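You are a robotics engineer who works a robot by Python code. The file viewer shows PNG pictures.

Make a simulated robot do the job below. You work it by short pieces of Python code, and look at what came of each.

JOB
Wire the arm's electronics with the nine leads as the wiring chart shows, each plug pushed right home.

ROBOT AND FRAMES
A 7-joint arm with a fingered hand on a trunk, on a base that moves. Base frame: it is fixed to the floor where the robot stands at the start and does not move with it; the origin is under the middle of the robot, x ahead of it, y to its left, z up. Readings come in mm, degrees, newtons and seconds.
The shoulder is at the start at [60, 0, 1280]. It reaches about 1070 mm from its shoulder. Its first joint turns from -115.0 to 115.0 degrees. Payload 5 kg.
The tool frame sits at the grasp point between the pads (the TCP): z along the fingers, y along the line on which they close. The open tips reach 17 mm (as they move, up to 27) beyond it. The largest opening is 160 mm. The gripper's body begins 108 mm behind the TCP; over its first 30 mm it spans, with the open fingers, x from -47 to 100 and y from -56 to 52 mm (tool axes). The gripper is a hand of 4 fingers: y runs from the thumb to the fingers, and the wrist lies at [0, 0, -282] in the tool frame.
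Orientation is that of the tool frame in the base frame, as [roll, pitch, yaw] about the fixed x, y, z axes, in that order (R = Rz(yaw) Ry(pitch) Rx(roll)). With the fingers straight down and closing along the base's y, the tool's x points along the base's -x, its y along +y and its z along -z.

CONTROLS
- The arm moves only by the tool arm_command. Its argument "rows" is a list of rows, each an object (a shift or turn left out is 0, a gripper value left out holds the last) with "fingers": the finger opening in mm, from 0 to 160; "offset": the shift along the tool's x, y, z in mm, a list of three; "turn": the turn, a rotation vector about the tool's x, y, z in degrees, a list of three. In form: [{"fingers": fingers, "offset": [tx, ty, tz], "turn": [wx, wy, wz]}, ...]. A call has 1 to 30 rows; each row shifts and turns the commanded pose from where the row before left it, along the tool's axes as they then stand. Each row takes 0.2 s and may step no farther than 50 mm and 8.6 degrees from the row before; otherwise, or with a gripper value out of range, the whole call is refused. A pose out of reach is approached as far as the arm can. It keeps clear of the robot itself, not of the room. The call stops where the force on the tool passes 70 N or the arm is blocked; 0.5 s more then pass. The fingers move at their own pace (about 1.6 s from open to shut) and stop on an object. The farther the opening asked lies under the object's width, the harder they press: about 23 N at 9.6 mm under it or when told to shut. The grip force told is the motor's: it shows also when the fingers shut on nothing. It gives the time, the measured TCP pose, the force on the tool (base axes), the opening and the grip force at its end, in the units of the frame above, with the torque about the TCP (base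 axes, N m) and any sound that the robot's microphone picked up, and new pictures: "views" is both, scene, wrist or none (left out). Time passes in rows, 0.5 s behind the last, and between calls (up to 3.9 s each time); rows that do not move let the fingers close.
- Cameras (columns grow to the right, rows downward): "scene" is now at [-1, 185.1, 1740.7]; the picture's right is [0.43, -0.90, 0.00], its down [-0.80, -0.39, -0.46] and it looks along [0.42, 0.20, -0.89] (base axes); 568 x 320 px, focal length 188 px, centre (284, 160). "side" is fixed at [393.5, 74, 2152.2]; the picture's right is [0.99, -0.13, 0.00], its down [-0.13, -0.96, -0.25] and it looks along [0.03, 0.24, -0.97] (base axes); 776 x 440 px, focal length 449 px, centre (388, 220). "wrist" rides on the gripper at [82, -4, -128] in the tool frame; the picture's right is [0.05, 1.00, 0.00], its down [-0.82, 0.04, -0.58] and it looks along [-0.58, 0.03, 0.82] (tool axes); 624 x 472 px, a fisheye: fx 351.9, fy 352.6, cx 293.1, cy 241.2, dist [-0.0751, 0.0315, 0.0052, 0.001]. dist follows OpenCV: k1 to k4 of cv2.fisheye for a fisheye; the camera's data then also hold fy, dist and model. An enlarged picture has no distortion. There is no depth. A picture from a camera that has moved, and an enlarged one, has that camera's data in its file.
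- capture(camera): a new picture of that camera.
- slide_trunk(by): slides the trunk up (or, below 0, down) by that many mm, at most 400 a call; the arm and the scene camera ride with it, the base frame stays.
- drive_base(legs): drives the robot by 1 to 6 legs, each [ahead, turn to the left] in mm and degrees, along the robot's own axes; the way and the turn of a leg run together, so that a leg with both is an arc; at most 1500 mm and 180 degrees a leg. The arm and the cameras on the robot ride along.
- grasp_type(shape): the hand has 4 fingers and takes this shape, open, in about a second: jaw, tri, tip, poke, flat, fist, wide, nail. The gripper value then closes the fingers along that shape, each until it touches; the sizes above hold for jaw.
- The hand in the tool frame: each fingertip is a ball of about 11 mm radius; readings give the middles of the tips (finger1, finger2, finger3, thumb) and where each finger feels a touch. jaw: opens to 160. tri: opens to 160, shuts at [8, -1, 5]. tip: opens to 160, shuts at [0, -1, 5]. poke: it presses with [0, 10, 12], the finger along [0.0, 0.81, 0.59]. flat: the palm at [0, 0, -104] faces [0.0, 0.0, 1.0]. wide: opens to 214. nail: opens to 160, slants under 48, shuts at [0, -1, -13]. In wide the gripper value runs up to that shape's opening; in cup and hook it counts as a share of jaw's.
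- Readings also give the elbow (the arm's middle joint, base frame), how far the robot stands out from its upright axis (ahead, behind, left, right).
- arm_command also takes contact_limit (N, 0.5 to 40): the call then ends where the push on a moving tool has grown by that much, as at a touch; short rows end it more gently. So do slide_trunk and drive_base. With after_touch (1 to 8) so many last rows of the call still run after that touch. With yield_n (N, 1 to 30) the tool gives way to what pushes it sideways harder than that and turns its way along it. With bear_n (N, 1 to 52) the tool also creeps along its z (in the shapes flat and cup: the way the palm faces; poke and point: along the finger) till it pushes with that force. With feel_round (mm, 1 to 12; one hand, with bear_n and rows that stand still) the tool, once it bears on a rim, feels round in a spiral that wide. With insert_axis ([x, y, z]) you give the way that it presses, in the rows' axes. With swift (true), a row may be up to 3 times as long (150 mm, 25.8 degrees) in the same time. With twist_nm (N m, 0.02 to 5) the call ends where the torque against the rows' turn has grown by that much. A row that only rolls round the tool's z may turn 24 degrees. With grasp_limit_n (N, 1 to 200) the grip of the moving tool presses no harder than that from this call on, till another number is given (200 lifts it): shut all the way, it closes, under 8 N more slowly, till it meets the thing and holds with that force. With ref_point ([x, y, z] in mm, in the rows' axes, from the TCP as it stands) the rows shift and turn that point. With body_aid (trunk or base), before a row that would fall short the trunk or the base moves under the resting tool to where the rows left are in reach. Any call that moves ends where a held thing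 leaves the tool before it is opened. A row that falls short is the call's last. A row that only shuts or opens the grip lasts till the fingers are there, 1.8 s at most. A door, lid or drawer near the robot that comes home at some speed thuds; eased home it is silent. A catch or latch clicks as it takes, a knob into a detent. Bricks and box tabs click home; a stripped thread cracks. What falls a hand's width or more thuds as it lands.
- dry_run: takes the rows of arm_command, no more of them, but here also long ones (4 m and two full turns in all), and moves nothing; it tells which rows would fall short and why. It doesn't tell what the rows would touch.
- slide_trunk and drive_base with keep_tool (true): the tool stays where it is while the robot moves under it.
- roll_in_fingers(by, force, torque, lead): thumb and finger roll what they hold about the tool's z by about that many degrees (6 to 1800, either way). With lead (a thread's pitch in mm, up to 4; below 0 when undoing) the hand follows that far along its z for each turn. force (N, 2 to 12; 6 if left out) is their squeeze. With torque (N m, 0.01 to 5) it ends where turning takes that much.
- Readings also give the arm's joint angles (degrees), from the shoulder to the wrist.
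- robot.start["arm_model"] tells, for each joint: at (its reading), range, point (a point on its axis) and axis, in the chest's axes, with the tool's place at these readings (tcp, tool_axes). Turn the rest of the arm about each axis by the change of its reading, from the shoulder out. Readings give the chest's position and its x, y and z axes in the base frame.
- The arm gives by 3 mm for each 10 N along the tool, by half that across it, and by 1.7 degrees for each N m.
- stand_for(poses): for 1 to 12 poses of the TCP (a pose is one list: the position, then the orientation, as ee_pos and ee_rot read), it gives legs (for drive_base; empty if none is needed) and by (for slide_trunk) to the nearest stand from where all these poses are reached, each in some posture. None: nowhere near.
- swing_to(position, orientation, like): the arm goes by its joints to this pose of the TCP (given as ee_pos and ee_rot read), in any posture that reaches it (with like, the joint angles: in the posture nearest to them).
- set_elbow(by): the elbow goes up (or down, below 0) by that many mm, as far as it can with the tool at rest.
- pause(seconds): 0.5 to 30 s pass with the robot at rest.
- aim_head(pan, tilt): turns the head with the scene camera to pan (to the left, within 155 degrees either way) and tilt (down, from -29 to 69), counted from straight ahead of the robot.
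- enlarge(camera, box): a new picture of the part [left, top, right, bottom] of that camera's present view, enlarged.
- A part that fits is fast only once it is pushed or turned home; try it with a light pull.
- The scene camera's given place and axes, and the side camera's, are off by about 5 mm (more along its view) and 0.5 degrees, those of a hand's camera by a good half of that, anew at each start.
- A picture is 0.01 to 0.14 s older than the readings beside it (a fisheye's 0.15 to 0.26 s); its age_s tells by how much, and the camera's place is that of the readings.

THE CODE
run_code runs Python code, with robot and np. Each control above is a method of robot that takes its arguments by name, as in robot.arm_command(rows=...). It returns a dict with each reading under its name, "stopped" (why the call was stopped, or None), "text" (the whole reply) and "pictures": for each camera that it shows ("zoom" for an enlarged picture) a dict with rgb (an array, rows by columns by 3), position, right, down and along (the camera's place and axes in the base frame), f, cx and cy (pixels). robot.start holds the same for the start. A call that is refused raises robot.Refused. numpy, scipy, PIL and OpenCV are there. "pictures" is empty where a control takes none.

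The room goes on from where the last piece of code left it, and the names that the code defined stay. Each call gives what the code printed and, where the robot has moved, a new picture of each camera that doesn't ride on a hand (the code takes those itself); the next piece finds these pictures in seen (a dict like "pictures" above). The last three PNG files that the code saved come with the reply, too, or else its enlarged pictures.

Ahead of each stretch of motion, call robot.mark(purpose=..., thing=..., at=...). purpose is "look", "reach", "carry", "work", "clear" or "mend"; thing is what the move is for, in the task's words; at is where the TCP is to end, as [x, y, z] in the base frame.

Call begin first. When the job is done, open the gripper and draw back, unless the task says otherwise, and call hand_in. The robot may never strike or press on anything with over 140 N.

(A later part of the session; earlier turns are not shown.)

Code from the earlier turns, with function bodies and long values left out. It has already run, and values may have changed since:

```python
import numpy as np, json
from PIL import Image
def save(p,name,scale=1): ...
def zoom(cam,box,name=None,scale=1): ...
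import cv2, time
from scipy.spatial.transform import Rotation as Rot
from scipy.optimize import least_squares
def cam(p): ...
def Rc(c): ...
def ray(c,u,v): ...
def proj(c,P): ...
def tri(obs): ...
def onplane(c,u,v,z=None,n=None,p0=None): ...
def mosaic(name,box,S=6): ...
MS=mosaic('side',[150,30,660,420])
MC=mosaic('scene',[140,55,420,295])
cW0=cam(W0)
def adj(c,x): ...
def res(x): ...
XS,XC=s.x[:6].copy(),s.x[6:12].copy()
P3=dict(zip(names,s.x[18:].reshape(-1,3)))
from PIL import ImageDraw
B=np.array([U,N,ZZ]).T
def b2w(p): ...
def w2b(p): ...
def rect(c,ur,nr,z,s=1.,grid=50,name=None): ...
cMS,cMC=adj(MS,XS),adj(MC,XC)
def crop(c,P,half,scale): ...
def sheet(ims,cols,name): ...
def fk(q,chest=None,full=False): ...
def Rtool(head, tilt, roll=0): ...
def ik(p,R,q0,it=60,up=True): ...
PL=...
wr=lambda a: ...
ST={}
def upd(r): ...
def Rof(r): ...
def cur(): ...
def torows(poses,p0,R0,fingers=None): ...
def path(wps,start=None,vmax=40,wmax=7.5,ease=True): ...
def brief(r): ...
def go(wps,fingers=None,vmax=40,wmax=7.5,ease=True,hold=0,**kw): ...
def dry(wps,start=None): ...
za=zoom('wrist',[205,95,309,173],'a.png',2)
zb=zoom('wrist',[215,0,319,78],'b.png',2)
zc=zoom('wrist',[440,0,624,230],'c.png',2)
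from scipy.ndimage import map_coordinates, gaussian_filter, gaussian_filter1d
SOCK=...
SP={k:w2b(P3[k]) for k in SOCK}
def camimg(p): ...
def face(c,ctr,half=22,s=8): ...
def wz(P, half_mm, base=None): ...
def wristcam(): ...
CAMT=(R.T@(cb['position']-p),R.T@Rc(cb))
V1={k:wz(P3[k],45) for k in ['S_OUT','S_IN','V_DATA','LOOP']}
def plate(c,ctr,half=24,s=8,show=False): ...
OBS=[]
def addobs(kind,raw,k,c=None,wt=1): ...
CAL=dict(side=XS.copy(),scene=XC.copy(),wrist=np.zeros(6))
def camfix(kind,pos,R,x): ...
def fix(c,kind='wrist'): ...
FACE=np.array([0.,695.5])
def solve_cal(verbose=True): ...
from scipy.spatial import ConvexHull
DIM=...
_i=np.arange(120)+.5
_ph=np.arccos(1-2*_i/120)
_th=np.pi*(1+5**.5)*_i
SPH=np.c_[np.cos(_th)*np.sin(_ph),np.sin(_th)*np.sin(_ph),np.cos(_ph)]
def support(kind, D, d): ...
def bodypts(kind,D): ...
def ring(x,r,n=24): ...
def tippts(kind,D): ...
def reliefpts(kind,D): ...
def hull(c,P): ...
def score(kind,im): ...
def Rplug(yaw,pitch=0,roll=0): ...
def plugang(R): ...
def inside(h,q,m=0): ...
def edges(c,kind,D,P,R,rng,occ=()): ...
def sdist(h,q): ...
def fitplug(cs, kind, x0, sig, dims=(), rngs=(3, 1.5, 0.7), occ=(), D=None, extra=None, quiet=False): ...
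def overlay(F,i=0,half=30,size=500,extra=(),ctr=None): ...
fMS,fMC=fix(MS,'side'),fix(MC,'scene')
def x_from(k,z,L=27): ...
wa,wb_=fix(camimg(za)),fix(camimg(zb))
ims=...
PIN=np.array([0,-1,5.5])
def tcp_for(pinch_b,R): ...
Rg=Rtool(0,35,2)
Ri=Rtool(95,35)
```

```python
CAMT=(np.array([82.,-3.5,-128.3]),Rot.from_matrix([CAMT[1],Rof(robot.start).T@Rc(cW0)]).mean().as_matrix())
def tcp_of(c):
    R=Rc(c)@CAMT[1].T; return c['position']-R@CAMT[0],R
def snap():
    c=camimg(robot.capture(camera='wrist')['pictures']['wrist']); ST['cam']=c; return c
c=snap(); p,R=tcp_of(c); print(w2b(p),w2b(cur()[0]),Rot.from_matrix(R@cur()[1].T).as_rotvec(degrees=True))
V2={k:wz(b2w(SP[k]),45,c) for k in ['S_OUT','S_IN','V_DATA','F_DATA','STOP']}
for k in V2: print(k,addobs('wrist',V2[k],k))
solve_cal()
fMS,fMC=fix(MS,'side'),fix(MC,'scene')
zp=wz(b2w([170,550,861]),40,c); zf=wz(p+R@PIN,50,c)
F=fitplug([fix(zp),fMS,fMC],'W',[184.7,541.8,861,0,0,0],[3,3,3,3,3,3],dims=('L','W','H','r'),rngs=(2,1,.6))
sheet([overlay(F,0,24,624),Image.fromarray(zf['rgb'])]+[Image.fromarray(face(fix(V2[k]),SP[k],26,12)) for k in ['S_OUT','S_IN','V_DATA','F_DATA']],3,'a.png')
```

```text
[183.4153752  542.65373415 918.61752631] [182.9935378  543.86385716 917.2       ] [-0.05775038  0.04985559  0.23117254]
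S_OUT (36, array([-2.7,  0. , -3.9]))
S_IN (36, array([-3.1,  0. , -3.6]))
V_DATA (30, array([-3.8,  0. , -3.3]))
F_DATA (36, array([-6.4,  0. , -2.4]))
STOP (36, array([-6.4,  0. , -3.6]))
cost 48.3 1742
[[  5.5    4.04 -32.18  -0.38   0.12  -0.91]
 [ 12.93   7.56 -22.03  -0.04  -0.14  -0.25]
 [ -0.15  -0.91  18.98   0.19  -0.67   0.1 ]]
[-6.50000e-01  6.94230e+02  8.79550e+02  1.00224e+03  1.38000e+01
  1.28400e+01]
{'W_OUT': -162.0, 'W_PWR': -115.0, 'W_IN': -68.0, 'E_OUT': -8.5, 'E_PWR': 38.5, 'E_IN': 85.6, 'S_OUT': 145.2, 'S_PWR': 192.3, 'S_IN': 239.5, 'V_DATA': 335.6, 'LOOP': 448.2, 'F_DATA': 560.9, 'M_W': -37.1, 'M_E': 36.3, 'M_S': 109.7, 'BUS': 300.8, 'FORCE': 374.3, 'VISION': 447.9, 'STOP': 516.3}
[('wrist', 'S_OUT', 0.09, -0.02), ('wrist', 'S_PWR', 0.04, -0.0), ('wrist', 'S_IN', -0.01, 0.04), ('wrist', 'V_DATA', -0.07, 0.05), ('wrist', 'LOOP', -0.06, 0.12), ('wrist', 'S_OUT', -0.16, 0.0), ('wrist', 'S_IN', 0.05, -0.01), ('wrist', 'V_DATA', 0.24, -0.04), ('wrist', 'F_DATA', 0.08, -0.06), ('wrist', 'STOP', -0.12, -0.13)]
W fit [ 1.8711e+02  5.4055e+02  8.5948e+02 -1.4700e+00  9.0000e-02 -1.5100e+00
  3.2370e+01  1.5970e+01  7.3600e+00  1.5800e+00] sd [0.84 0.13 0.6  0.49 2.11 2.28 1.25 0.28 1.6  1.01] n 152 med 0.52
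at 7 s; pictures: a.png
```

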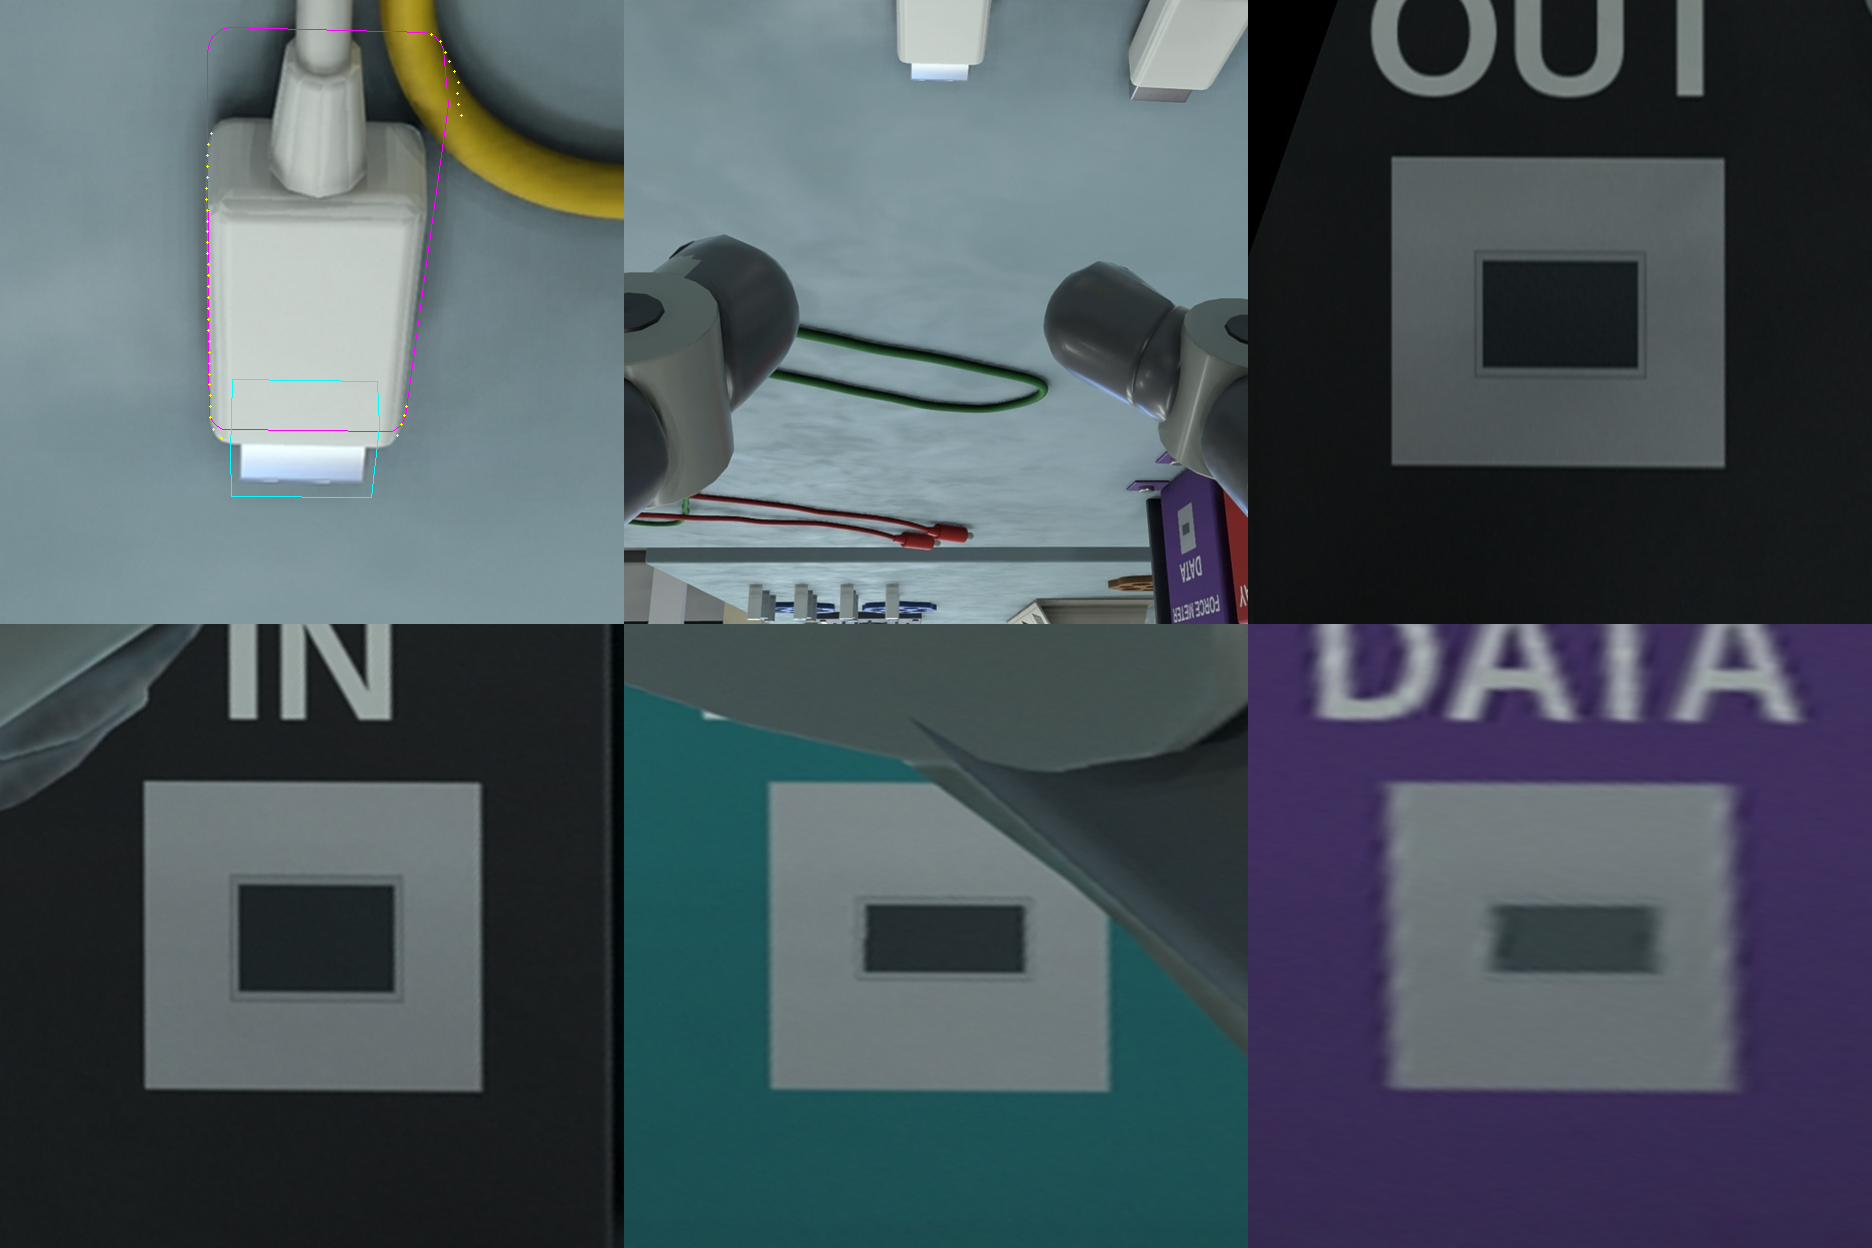

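```python
VIEWX={}
def vkey(pos): return tuple(np.round(pos,0))
def solve_cal(verbose=True):
    views=sorted({vkey(o['pos']) for o in OBS if o['kind']=='wrist'}); nv=len(views); ns=len(SOCK)
    def f(x,det=False):
        X=dict(side=x[:6],scene=x[6:12],wrist=x[12:18]); a,nf,zl,zu,hw,hh=x[18:24]; us=dict(zip(SOCK,x[24:24+ns])); vx=x[24+ns:].reshape(-1,6); VX=dict(zip(views,vx))
        Bm=Rot.from_euler('z',a,degrees=True).as_matrix()@B
        r=[x[:3]/5,x[3:6]/.4,x[6:9]/5,x[9:12]/.4,x[12:15]/2.5,x[15:18]/.25,[(hw-14)/.03,(hh-13)/.03],(vx[:,:3]/.6).ravel(),(vx[:,3:]/.12).ravel()]; D=[]
        for o in OBS:
            xx=X[o['kind']]+(VX[vkey(o['pos'])] if o['kind']=='wrist' else 0)
            pos,R=camfix(o['kind'],o['pos'],o['R'],xx); pos=(pos-b2w([200,695,0]))@Bm+[200,695,0]; d=o['d']@R.T@Bm
            P=pos+d*((nf-pos[1])/d[:,1])[:,None]; z=zl if SP[o['k']][2]<950 else zu; s=o['side']
            e=np.where(s=='L',P[:,0]-us[o['k']]+hw,np.where(s=='R',P[:,0]-us[o['k']]-hw,np.where(s=='T',P[:,2]-z-hh,P[:,2]-z+hh)))
            lr=(s=='L')|(s=='R'); dist=np.linalg.norm(P-pos,axis=1).mean(); gz=abs(d[:,1].mean())
            sig=np.where(lr,*{'side':(.7,2.5),'scene':(.7,1.2),'wrist':(.15+dist/900/gz**.7,)*2}[o['kind']])/o['wt']
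            e2=e/sig; r.append(np.sign(e2)*np.sqrt(np.log1p(e2**2))); D.append((o['k'],round(float(np.median(e[lr])),2) if lr.any() else None,round(float(np.median(e[~lr])),2) if (~lr).any() else None,o['kind']))
        return D if det else np.concatenate(r)
    x0=np.r_[CAL['side'],CAL['scene'],CAL['wrist'],FACE,SP['S_IN'][2],SP['BUS'][2],14,13,[SP[k][0] for k in SOCK],np.concatenate([VIEWX.get(v,np.zeros(6)) for v in views])]
    s=least_squares(f,x0,max_nfev=30); x=s.x
    CAL.update(side=x[:6],scene=x[6:12],wrist=x[12:18]); FACE[:]=x[18:20]; VIEWX.update(zip(views,x[24+ns:].reshape(-1,6)))
    for k,u in zip(SOCK,x[24:]):
        a=np.radians(x[18]); du,dn=u-200,x[19]-695
        SP[k]=np.array([200+du*np.cos(a)-dn*np.sin(a),695+du*np.sin(a)+dn*np.cos(a),x[20] if SP[k][2]<950 else x[21]])
    print('cost',round(s.cost,1),len(s.fun)); print(x[:18].reshape(3,6).round(2)); print(x[18:24].round(2)); print(dict(zip(SOCK,x[24:].round(1).tolist())))
    if verbose: print(x[24+ns:].reshape(-1,6).round(2)); print([d[:3] for d in f(x,True) if d[3]=='wrist'])
np.set_printoptions(suppress=True,linewidth=180)
CAL.update(side=XS.copy(),scene=XC.copy(),wrist=np.zeros(6)); FACE[:]=[0,695.5]
for k in SOCK: SP[k]=w2b(P3[k])
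solve_cal()
print([ (o['k'],o['pos']) for o in OBS if o['kind']=='wrist'], c['position'])
```

```text
cost 25.1 1754
[[ 1.42  2.03 -4.34 -0.24  0.28 -0.26]
 [-2.05  3.17  0.29  0.12 -0.07  0.43]
 [-0.35  1.29  2.92  0.14 -0.12 -0.06]]
[  -0.07  697.32  886.68 1011.35   14.02   13.01]
{'W_OUT': -182.5, 'W_PWR': -134.6, 'W_IN': -86.7, 'E_OUT': -26.1, 'E_PWR': 21.8, 'E_IN': 69.7, 'S_OUT': 130.5, 'S_PWR': 178.4, 'S_IN': 226.3, 'V_DATA': 324.0, 'LOOP': 438.7, 'F_DATA': 553.0, 'M_W': -54.8, 'M_E': 19.9, 'M_S': 94.7, 'BUS': 289.2, 'FORCE': 363.9, 'VISION': 438.8, 'STOP': 508.4}
[[ 0.21  0.49  0.01  0.    0.01  0.13]
 [-0.23 -0.42  0.15  0.03 -0.04 -0.14]]
[('S_OUT', -0.01, 0.02), ('S_PWR', 0.02, 0.01), ('S_IN', -0.01, 0.03), ('V_DATA', -0.0, -0.02), ('LOOP', 0.01, -0.01), ('S_OUT', -0.01, -0.02), ('S_IN', 0.01, 0.01), ('V_DATA', 0.05, 0.01), ('F_DATA', 0.04, 0.06), ('STOP', -0.04, -0.06)]
[('S_OUT', array([ 389.4,  203.9, 1245.6])), ('S_PWR', array([ 389.4,  203.9, 1245.6])), ('S_IN', array([ 389.4,  203.9, 1245.6])), ('V_DATA', array([ 389.4,  203.9, 1245.6])), ('LOOP', array([ 389.4,  203.9, 1245.6])), ('S_OUT', array([311.4, 439.5, 975.5])), ('S_IN', array([311.4, 439.5, 975.5])), ('V_DATA', array([311.4, 439.5, 975.5])), ('F_DATA', array([311.4, 439.5, 975.5])), ('STOP', array([311.4, 439.5, 975.5]))] [311.4 439.5 975.5]
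at 7 s; pictures: none, as the robot has not moved
```

```python
def fix(c,kind='wrist',view=True):
    x=CAL[kind]+(VIEWX.get(vkey(c['position']),0) if kind=='wrist' and view else 0)
    d={k:v for k,v in c.items()}; pos,R=camfix(kind,c['position'],Rc(c),x); d['position']=pos; d['right'],d['down'],d['along']=R.T; return d
def score(kind,im):
    im=im.astype(np.float32); R,G,Bl=im[...,0],im[...,1],im[...,2]
    if kind=='G': return (G-np.maximum(R,Bl))/(G+25)
    if kind=='R': return (R-np.maximum(G,Bl))/(R+25)
    if kind=='Y': return (np.minimum(R,G)-Bl)/(G+25)
    w=(R-Bl)/(G+25); return np.minimum(R,110)/200+R/1500+2.0*np.where(w>.12,.24-w,np.minimum(w,0)).clip(-.2,0)
fMS,fMC=fix(MS,'side'),fix(MC,'scene')
F=fitplug([fix(zp),fMS,fMC],'W',[186.5,541.8,857.5,0,0,0],[3,3,3,3,1,1],dims=('L','W','H','r'),rngs=(3,2,1,.6))
tips=np.array(ST['fingertips']); p,R=tcp_of(c)
zq=fix(zf,view=False); I=Image.fromarray(zf['rgb']).resize((1248,1248),Image.LANCZOS); d=ImageDraw.Draw(I)
for t in ([0,24,5.9],[0.5,-28,4.3]):
    h=hull(zq,p+R@t+SPH*11)*2; d.line([tuple(v) for v in np.r_[h,h[:1]]],fill=(255,0,0))
I.save('b.png')
sheet([overlay(F,i,24,500) for i in range(3)],3,'a.png')
```

```text
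W fit [186.08 541.81 857.21  -0.27  -0.04   0.44  28.18  17.08  10.15   2.3 ] sd [0.53 0.12 0.35 0.32 0.93 0.72 0.66 0.12 0.71 0.37] n 248 med 0.53
at 7 s; pictures: b.png, a.png
```

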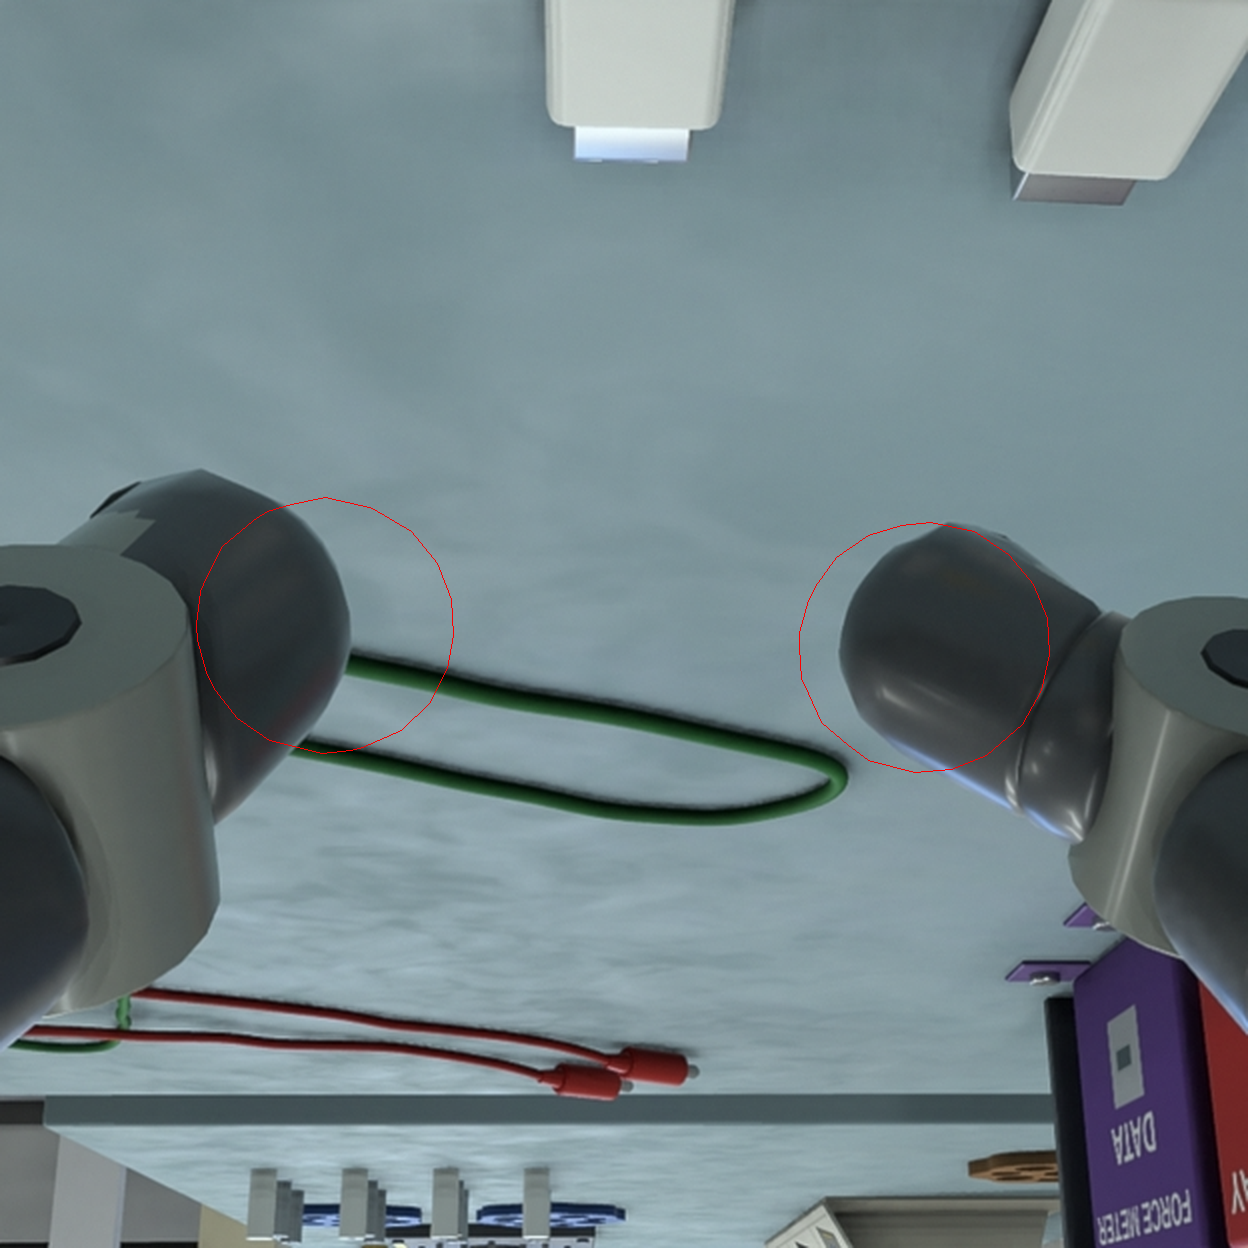

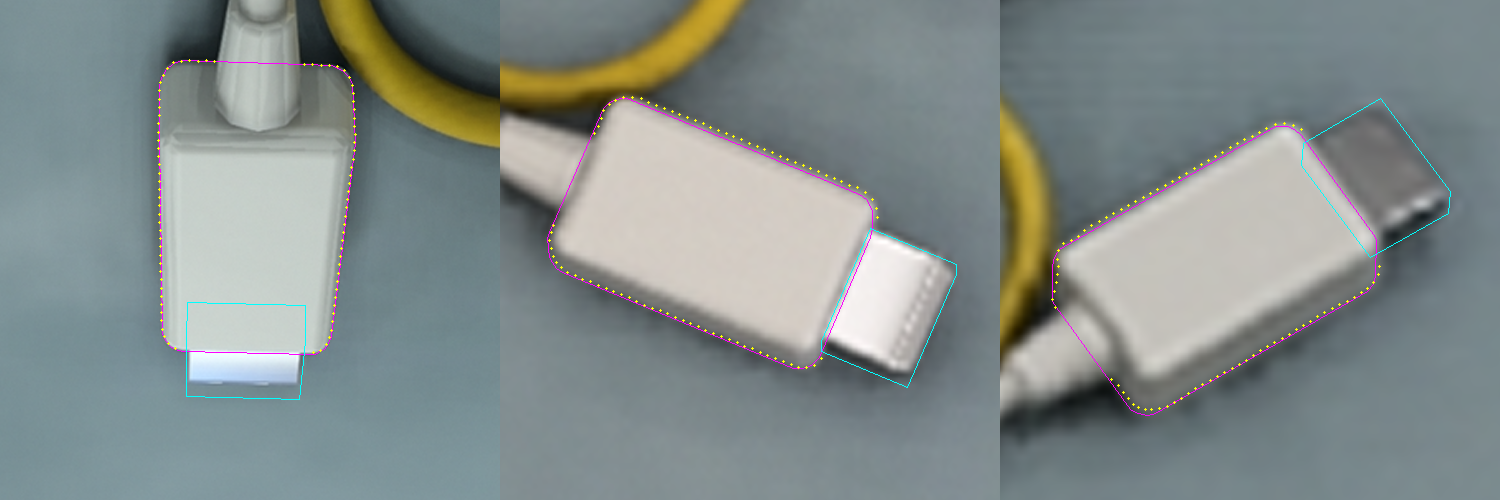

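```python
r=upd(robot.pause(seconds=0.5)); brief(r); print(r['ee_rot'])
c2=snap(); p,R=tcp_of(c2); print(c['position'],c2['position'],w2b(p),Rot.from_matrix(Rc(c2)@Rc(c).T).as_rotvec(degrees=True))
zf2=wz(p+R@PIN,50,c2); zq=fix(zf2,view=False); I=Image.fromarray(zf2['rgb']).resize((1248,1248),Image.LANCZOS); d=ImageDraw.Draw(I)
for t in (ST['fingertips'][1],ST['fingertips'][3]):
    h=hull(zq,p+R@t+SPH*11)*2; d.line([tuple(v) for v in np.r_[h,h[:1]]],fill=(255,0,0))
I.save('b.png')
V3={k:wz(b2w(SP[k]),45,c2) for k in ['S_OUT','S_IN','F_DATA','STOP']}
for k in V3: print(k,plate(fix(V3[k],view=False),SP[k])[1]-SP[k])
```

```text
t 7.1 unz [182.9 544.  917.4] F(unz) [ 0.7  0.3 -0.7] w 28.6 ff 0.0 q [-91, 57, -34, 108, -24, 30, 19] 
    mean force: [-0.29, -0.33, -0.27]
    fingertips: [[30.1, 118.0, -10.5], [-0.4, 19.1, 5.0], [-30.0, 118.8, -9.8], [-0.2, -26.8, 2.9]]
[177.3, 35.3, 147.8]
[311.4 439.5 975.5] [312.6 440.1 975.2] [183.9291212  544.28588443 917.8524969 ] [0.21273156 0.09946418 0.15058409]
S_OUT [-0.5625  0.      0.1875]
S_IN [-1.5625  0.     -0.0625]
F_DATA [-5.1875  0.     -1.0625]
STOP [-4.8125  0.     -2.3125]
at 7 s; pictures: scene, side, b.png
```

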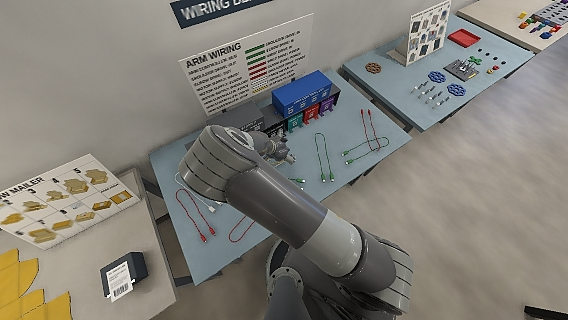

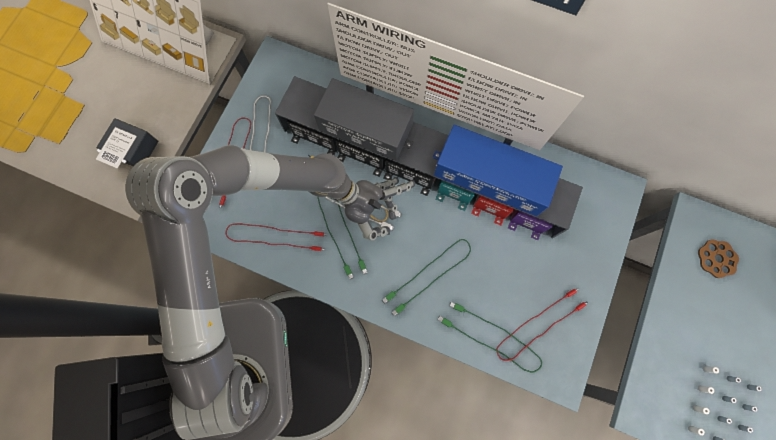

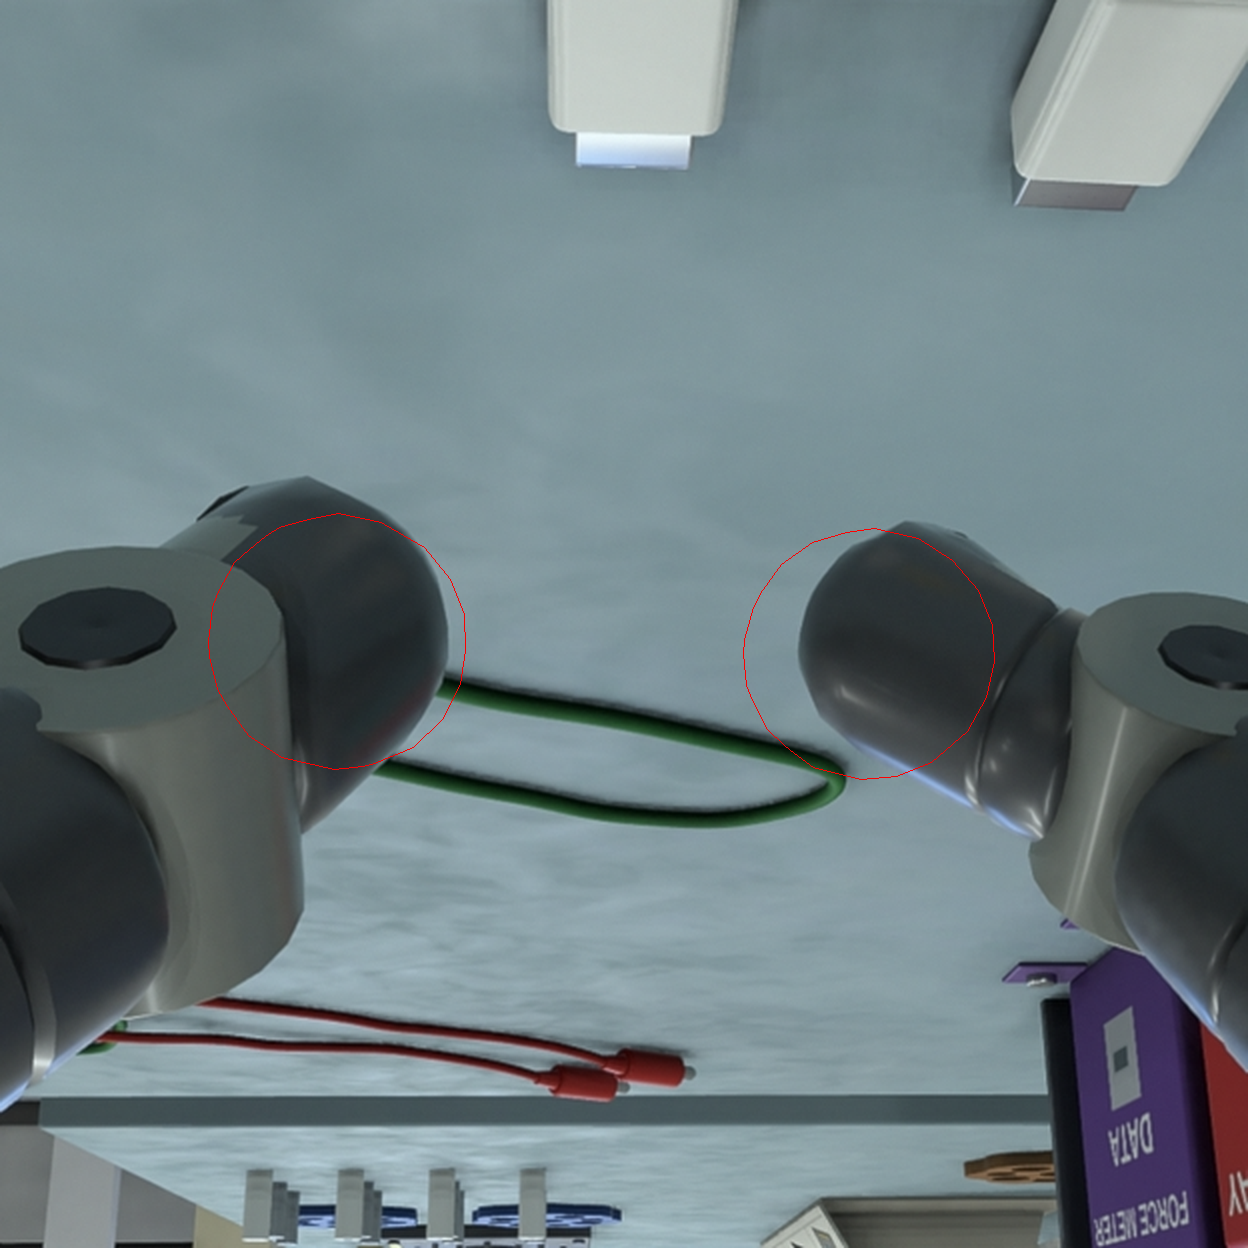

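```python
for k in V3: addobs('wrist',V3[k],k)
solve_cal(False); fMS,fMC=fix(MS,'side'),fix(MC,'scene')
DIM['W'].update(L=28,W=17,H=10,r=2.2,Lt=8.5,Wt=12,Ht=4.5)
zp=wz(b2w([170,560,857]),50,c2)
F=fitplug([fix(zp,view=False),fMS,fMC],'W',[186.5,541.8,857.5,0,0,0],[3,3,3,3,1,1],rngs=(2,1,.6))
pa,Ra=tcp_of(c); pb,Rb=tcp_of(c2)
CMD=[(pa+pb+2*cur()[0])/4,Rot.from_matrix([Ra,Rb,cur()[1],cur()[1]]).mean().as_matrix()]
print(w2b(CMD[0]))
ZT=852.0
PIN=np.array([0,-2,4.5])
def balls(p,R,w,spare=(118,-10.5)):
    T=np.array([[30,spare[0],spare[1]],[0,-2+w/2+11,5.5],[-30,spare[0],spare[1]],[0,-2-w/2-13,3.8]]); Q=w2b(p+T@R.T)
    return np.c_[Q,Q[:,2]-np.array([11,11,11,13])-ZT]
Rg=Rtool(6,33,2.5); print(balls(tcp_for([167,541.8,864.3],Rg),Rg,26).round(1))
rect(fix(zp,view=False),(130,210),(520,600),854,10,10,'a.png')
```

```text
cost 27.7 1868
[[ 2.1   1.84 -3.79 -0.23  0.27 -0.25]
 [-1.59  3.11  0.42  0.13 -0.09  0.43]
 [-0.41  1.45  3.26  0.06 -0.13 -0.05]]
[  -0.06  697.94  886.6  1011.29   14.03   13.01]
{'W_OUT': -182.0, 'W_PWR': -134.0, 'W_IN': -86.1, 'E_OUT': -25.4, 'E_PWR': 22.5, 'E_IN': 70.4, 'S_OUT': 131.2, 'S_PWR': 179.1, 'S_IN': 227.1, 'V_DATA': 324.8, 'LOOP': 439.6, 'F_DATA': 554.0, 'M_W': -54.2, 'M_E': 20.6, 'M_S': 95.4, 'BUS': 290.0, 'FORCE': 364.7, 'VISION': 439.7, 'STOP': 509.3}
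W fit [187.17 543.12 856.41  -0.73   0.15  -0.56] sd [0.26 0.13 0.35 0.44 0.78 0.84] n 248 med 0.5
[183.28165783 543.75271079 917.8175058 ]
[[121.3 657.7 865.8   2.8]
 [165.  565.7 864.5   1.5]
 [171.5 661.6 898.4  35.4]
 [169.3 515.9 863.8  -1.2]]
at 7 s; pictures: a.png
```

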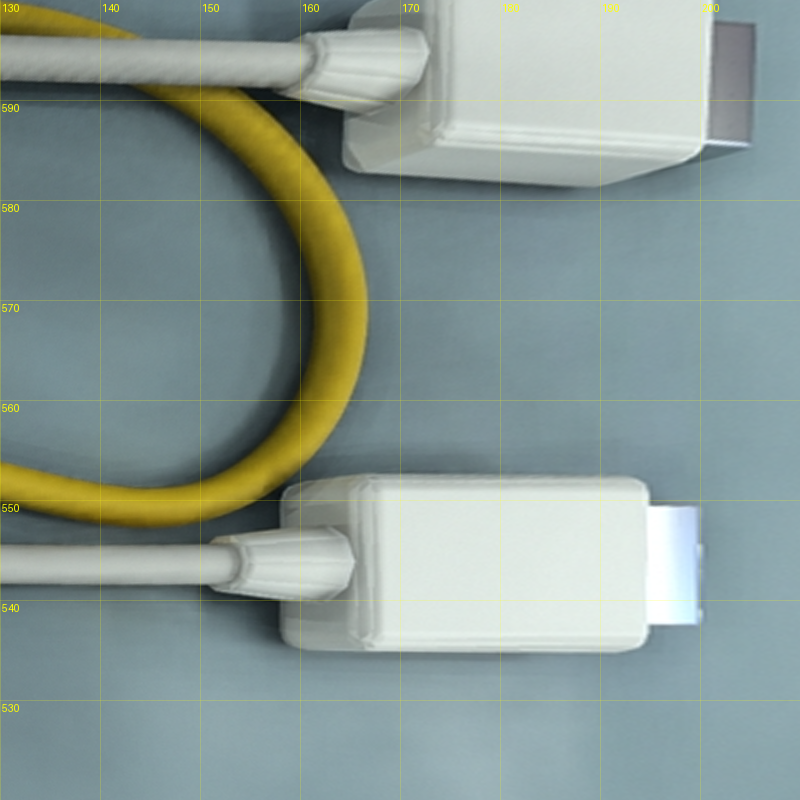

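```python
def run(poses,fingers=None,quiet=False,**kw):
    rows=torows(poses,CMD[0],CMD[1],fingers)
    for i in range(0,len(rows),30):
        r=upd(robot.arm_command(rows=rows[i:i+30],**kw))
        if r['stopped']: break
    if r['stopped'] or any(k in kw for k in('bear_n','yield_n')): CMD[:]=cur()
    else: CMD[:]=[np.array(poses[-1][0]),np.array(poses[-1][1])]
    if not quiet:
        brief(r); p,R=cur(); print('    err',w2b(p-poses[-1][0]).round(1),w2b(Rot.from_matrix(R@poses[-1][1].T).as_rotvec(degrees=True)).round(2),'rows',len(rows),'M',w2b(r['moment']).round(2))
    return r
def go(wps,fingers=None,vmax=40,wmax=7.5,ease=True,hold=0,**kw):
    poses=path(wps,tuple(CMD),vmax,wmax,ease); poses+=[poses[-1]]*hold
    return run(poses,fingers,**kw)
def line(d_b,step,start=None):
    p,R=start or CMD; d=b2w(d_b); n=max(1,int(np.ceil(np.linalg.norm(d)/step-1e-6))); return [(p+d*(i+1)/n,R) for i in range(n)]
def dry(wps):
    r=robot.dry_run(rows=torows(wps,CMD[0],CMD[1])); print(r['text'].split('fingertips')[0]); return r
Rg=Rtool(5.5,33,2.2)
r=go([(tcp_for([177,543.1,885],Rg),Rg),(tcp_for([176,543.1,868.5],Rg),Rg)],fingers=25,vmax=18)
r=run(line([0,0,-6],0.7),contact_limit=2.5)
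print(balls(*cur(),25).round(1))
c=snap(); z=wz(CMD[0]+CMD[1]@PIN,40,c); save(z,'a.png',1.6)
```

```text
t 8.3 unz [173.4 546.2 871.6] F(unz) [-0.6  0.   0.4] w 25.9 ff 0.0 q [-89, 61, -32, 108, -23, 21, 20] 
    fingertips: [[30.6, 123.3, -15.2], [0.4, 23.4, 6.3], [-29.9, 123.8, -15.0], [-0.3, -25.4, 3.4]]
    joints allow a turn about the tool's z of: [150.0, -220.0]
    err [ 0.1  1.5 -0.7] [-0.19  0.06 -0.17] rows 4 M [ 0.05 -0.02 -0.05]
t 9.4 unz [174.1 545.9 870.9] F(unz) [-0.1  0.4  0.7] w 25.7 ff 0.1 q [-89, 61, -32, 108, -23, 21, 20] STOP:stopped in row 3: the force on the tool changed by as much as was asked; the commanded pose now lies on the row's line, as far along as the tool got
    fingertips: [[30.3, 125.3, -14.5], [0.4, 23.4, 6.3], [-29.9, 123.8, -15.0], [-0.3, -25.4, 3.4]]
    touch: [-, -, -, [7.8, -27.5, 18.4]]
    joints allow a turn about the tool's z of: [150.0, -220.0]
    stopped in row 3: the force on the tool changed by as much as was asked; the commanded pose now lies on the row's line, as far along as the tool got
    err [0.7 1.2 4.6] [-0.19  0.06 -0.17] rows 9 M [ 0.   -0.02  0.  ]
[[132.4 660.7 867.6   4.6]
 [175.1 567.7 867.    4. ]
 [182.6 664.2 900.2  37.2]
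 [178.7 518.8 866.7   1.7]]
at 9 s; pictures: scene, side, a.png
```

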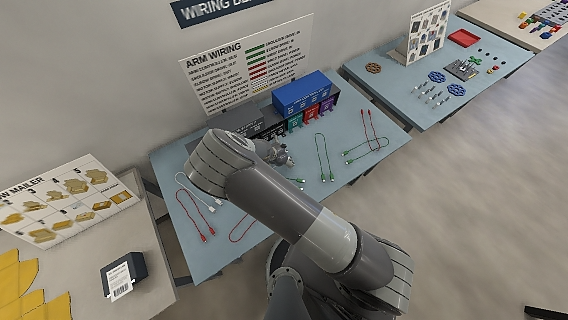

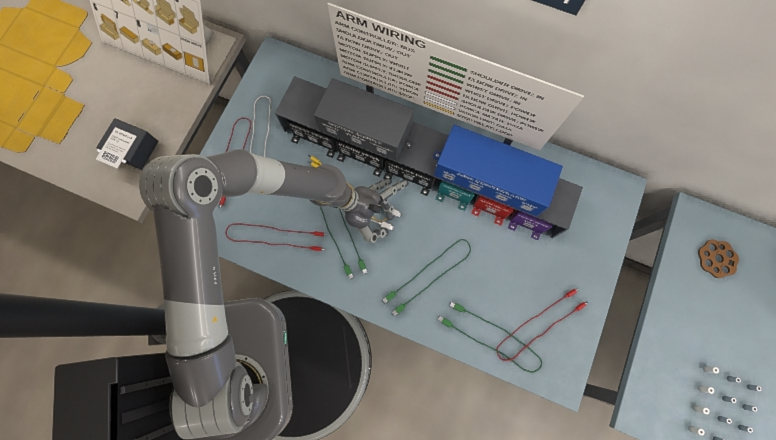

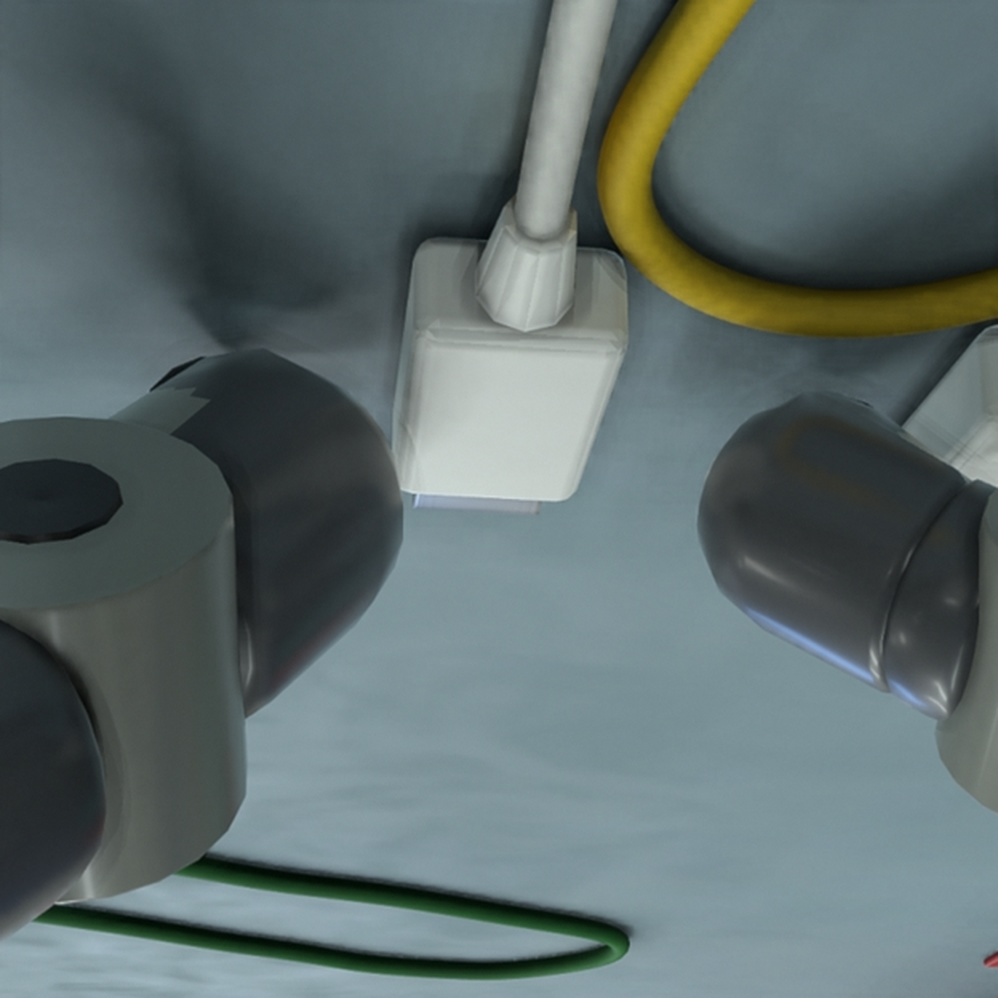

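```python
def ballocc(c,tips=None,grow=1.5):
    p,R=tcp_of(c); T=np.array(tips if tips is not None else ST['fingertips']); return [p+R@T[1]+SPH*(11+grow),p+R@T[3]+SPH*(13+grow)]
zq=fix(z,view=False)
F=fitplug([zq],'W',[187,543,856.4,0,0,0],[4,4,4,4,.5,.5],rngs=(3,2,1,.6),occ=ballocc(c))
p,R=tcp_of(c); print('tcp cam',w2b(p),'ee',w2b(cur()[0]))
Pp=F['P']-19*F['R'][:,0]; print('pinch pt on the axis in tool',R.T@(Pp-p))
for x,y in((402,520),(698,515)):
    d=ray(zq,x/1.6,y/1.6); q=onplane(zq,x/1.6,y/1.6,n=Rc(zq)[:,2],p0=p+R@[0,0,4.5]); print(R.T@(q-p))
overlay(F,0,35,900,ballocc(c,grow=0),ctr=p+R@PIN).save('a.png')
zs=zoom('side',[345,180,425,250],'b.png',1.5)
```

```text
W fit [186.87 542.52 857.87  -0.47   0.04  -0.07] sd [0.52 0.11 0.33 0.3  0.44 0.45] n 71 med 0.14
tcp cam [174.50217368 546.23004279 871.89866487] ee [174.09780223 545.89262246 870.9       ]
pinch pt on the axis in tool [13.37848374 -3.39980093  7.9529993 ]
[ -1.09690165 -11.8752075    4.10400038]
[ 0.46908063 12.99174925  4.41683443]
at 9 s; pictures: a.png, b.png
```

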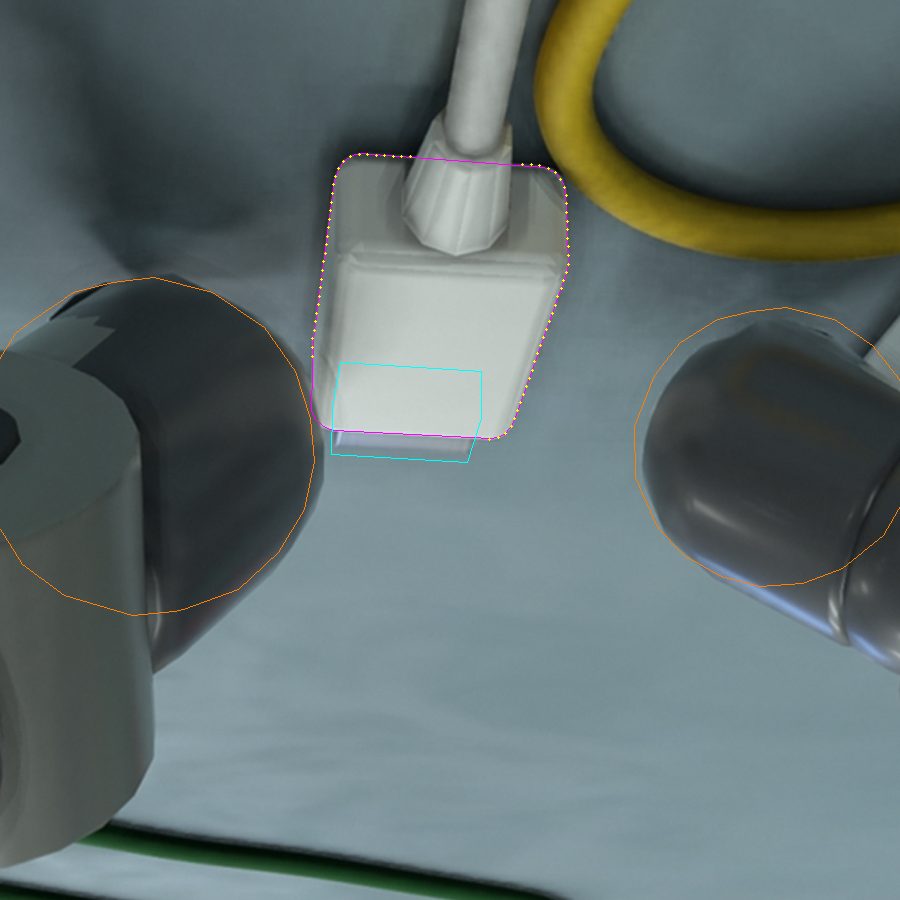

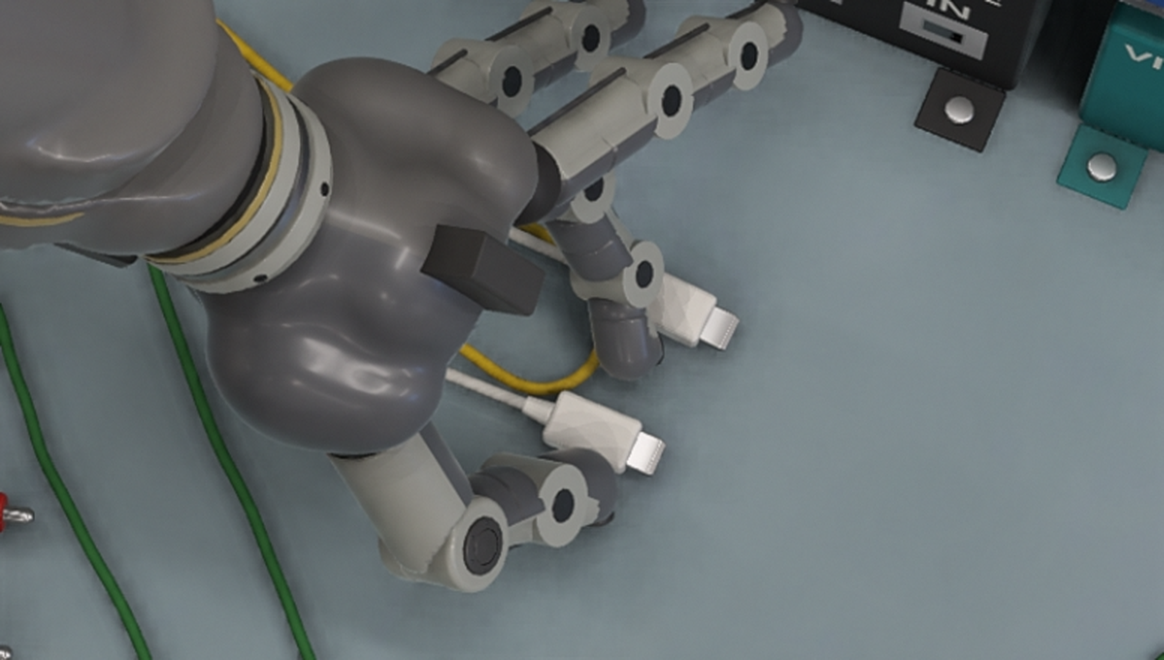

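```python
PIN=np.array([0,-.5,4.5]); ZT=851.2
p,R=CMD; pin=p+R@PIN
Rg=Rot.from_rotvec(b2w([np.cos(.096),np.sin(.096),0])*np.radians(-2.0)).as_matrix()@R
pin2=pin+b2w([-9.0,-3.7,-1.0])
r=go([(pin2-Rg@PIN,Rg)],vmax=3,ease=False,hold=1)
robot.mark(purpose='reach',thing='white lead plug',at=CMD[0].round().tolist())
r=run([tuple(CMD)]*2,fingers=0,grasp_limit_n=12)
r=run([tuple(CMD)]*2,fingers=0)
c=snap(); z=wz(CMD[0]+CMD[1]@PIN,40,c); save(z,'a.png',1.6)
```

```text
t 10.7 unz [164.2 542.8 870.5] F(unz) [-0.6 -0.2  0.8] w 24.2 ff 0.0 q [-90, 61, -30, 107, -24, 25, 18] 
    fingertips: [[30.3, 125.3, -14.5], [0.4, 23.4, 6.3], [-29.9, 123.8, -15.0], [-0.5, -25.2, 5.1]]
    joints allow a turn about the tool's z of: [140.0, -220.0]
    err [-0.9  0.5  0.6] [ 0.08 -0.16  0.05] rows 5 M [0.   0.   0.02]
t 12.0 unz [164.6 542.9 873.2] F(unz) [-0.7 -0.3  5.1] w 5.2 ff 6.4 q [-90, 61, -31, 107, -24, 25, 18] 
    mean force: [0.09, -0.27, 1.36]
    fingertips: [[30.2, 118.2, -9.0], [-0.5, 11.5, 5.0], [-30.1, 116.8, -8.5], [-0.2, -12.9, 2.9]]
    touch: [-, [4.4, 7.8, 14.1], -, [4.7, -9.2, 12.6]]
    joints allow a turn about the tool's z of: [140.0, -220.0]
    err [-0.5  0.6  3.3] [ 0.25 -0.15 -0.04] rows 2 M [-0.   -0.04  0.04]
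t 12.9 unz [164.2 543.5 872.6] F(unz) [0.6 0.9 6.6] w 4.6 ff 12.2 q [-90, 61, -31, 107, -24, 25, 18] 
    mean force: [0.14, 0.92, 6.51]
    fingertips: [[29.2, 108.9, -3.4], [0.6, 10.3, 4.9], [-30.0, 108.3, -2.1], [0.0, -10.2, 1.9]]
    touch: [[35.0, 109.0, 5.5], [4.0, 4.7, 10.6], -, [3.0, -7.3, 9.7]]
    joints allow a turn about the tool's z of: [140.0, -220.0]
    err [-0.9  1.2  2.7] [ 0.33 -0.14  0.01] rows 2 M [ 0.1   0.04 -0.02]
at 13 s; pictures: scene, side, a.png
```

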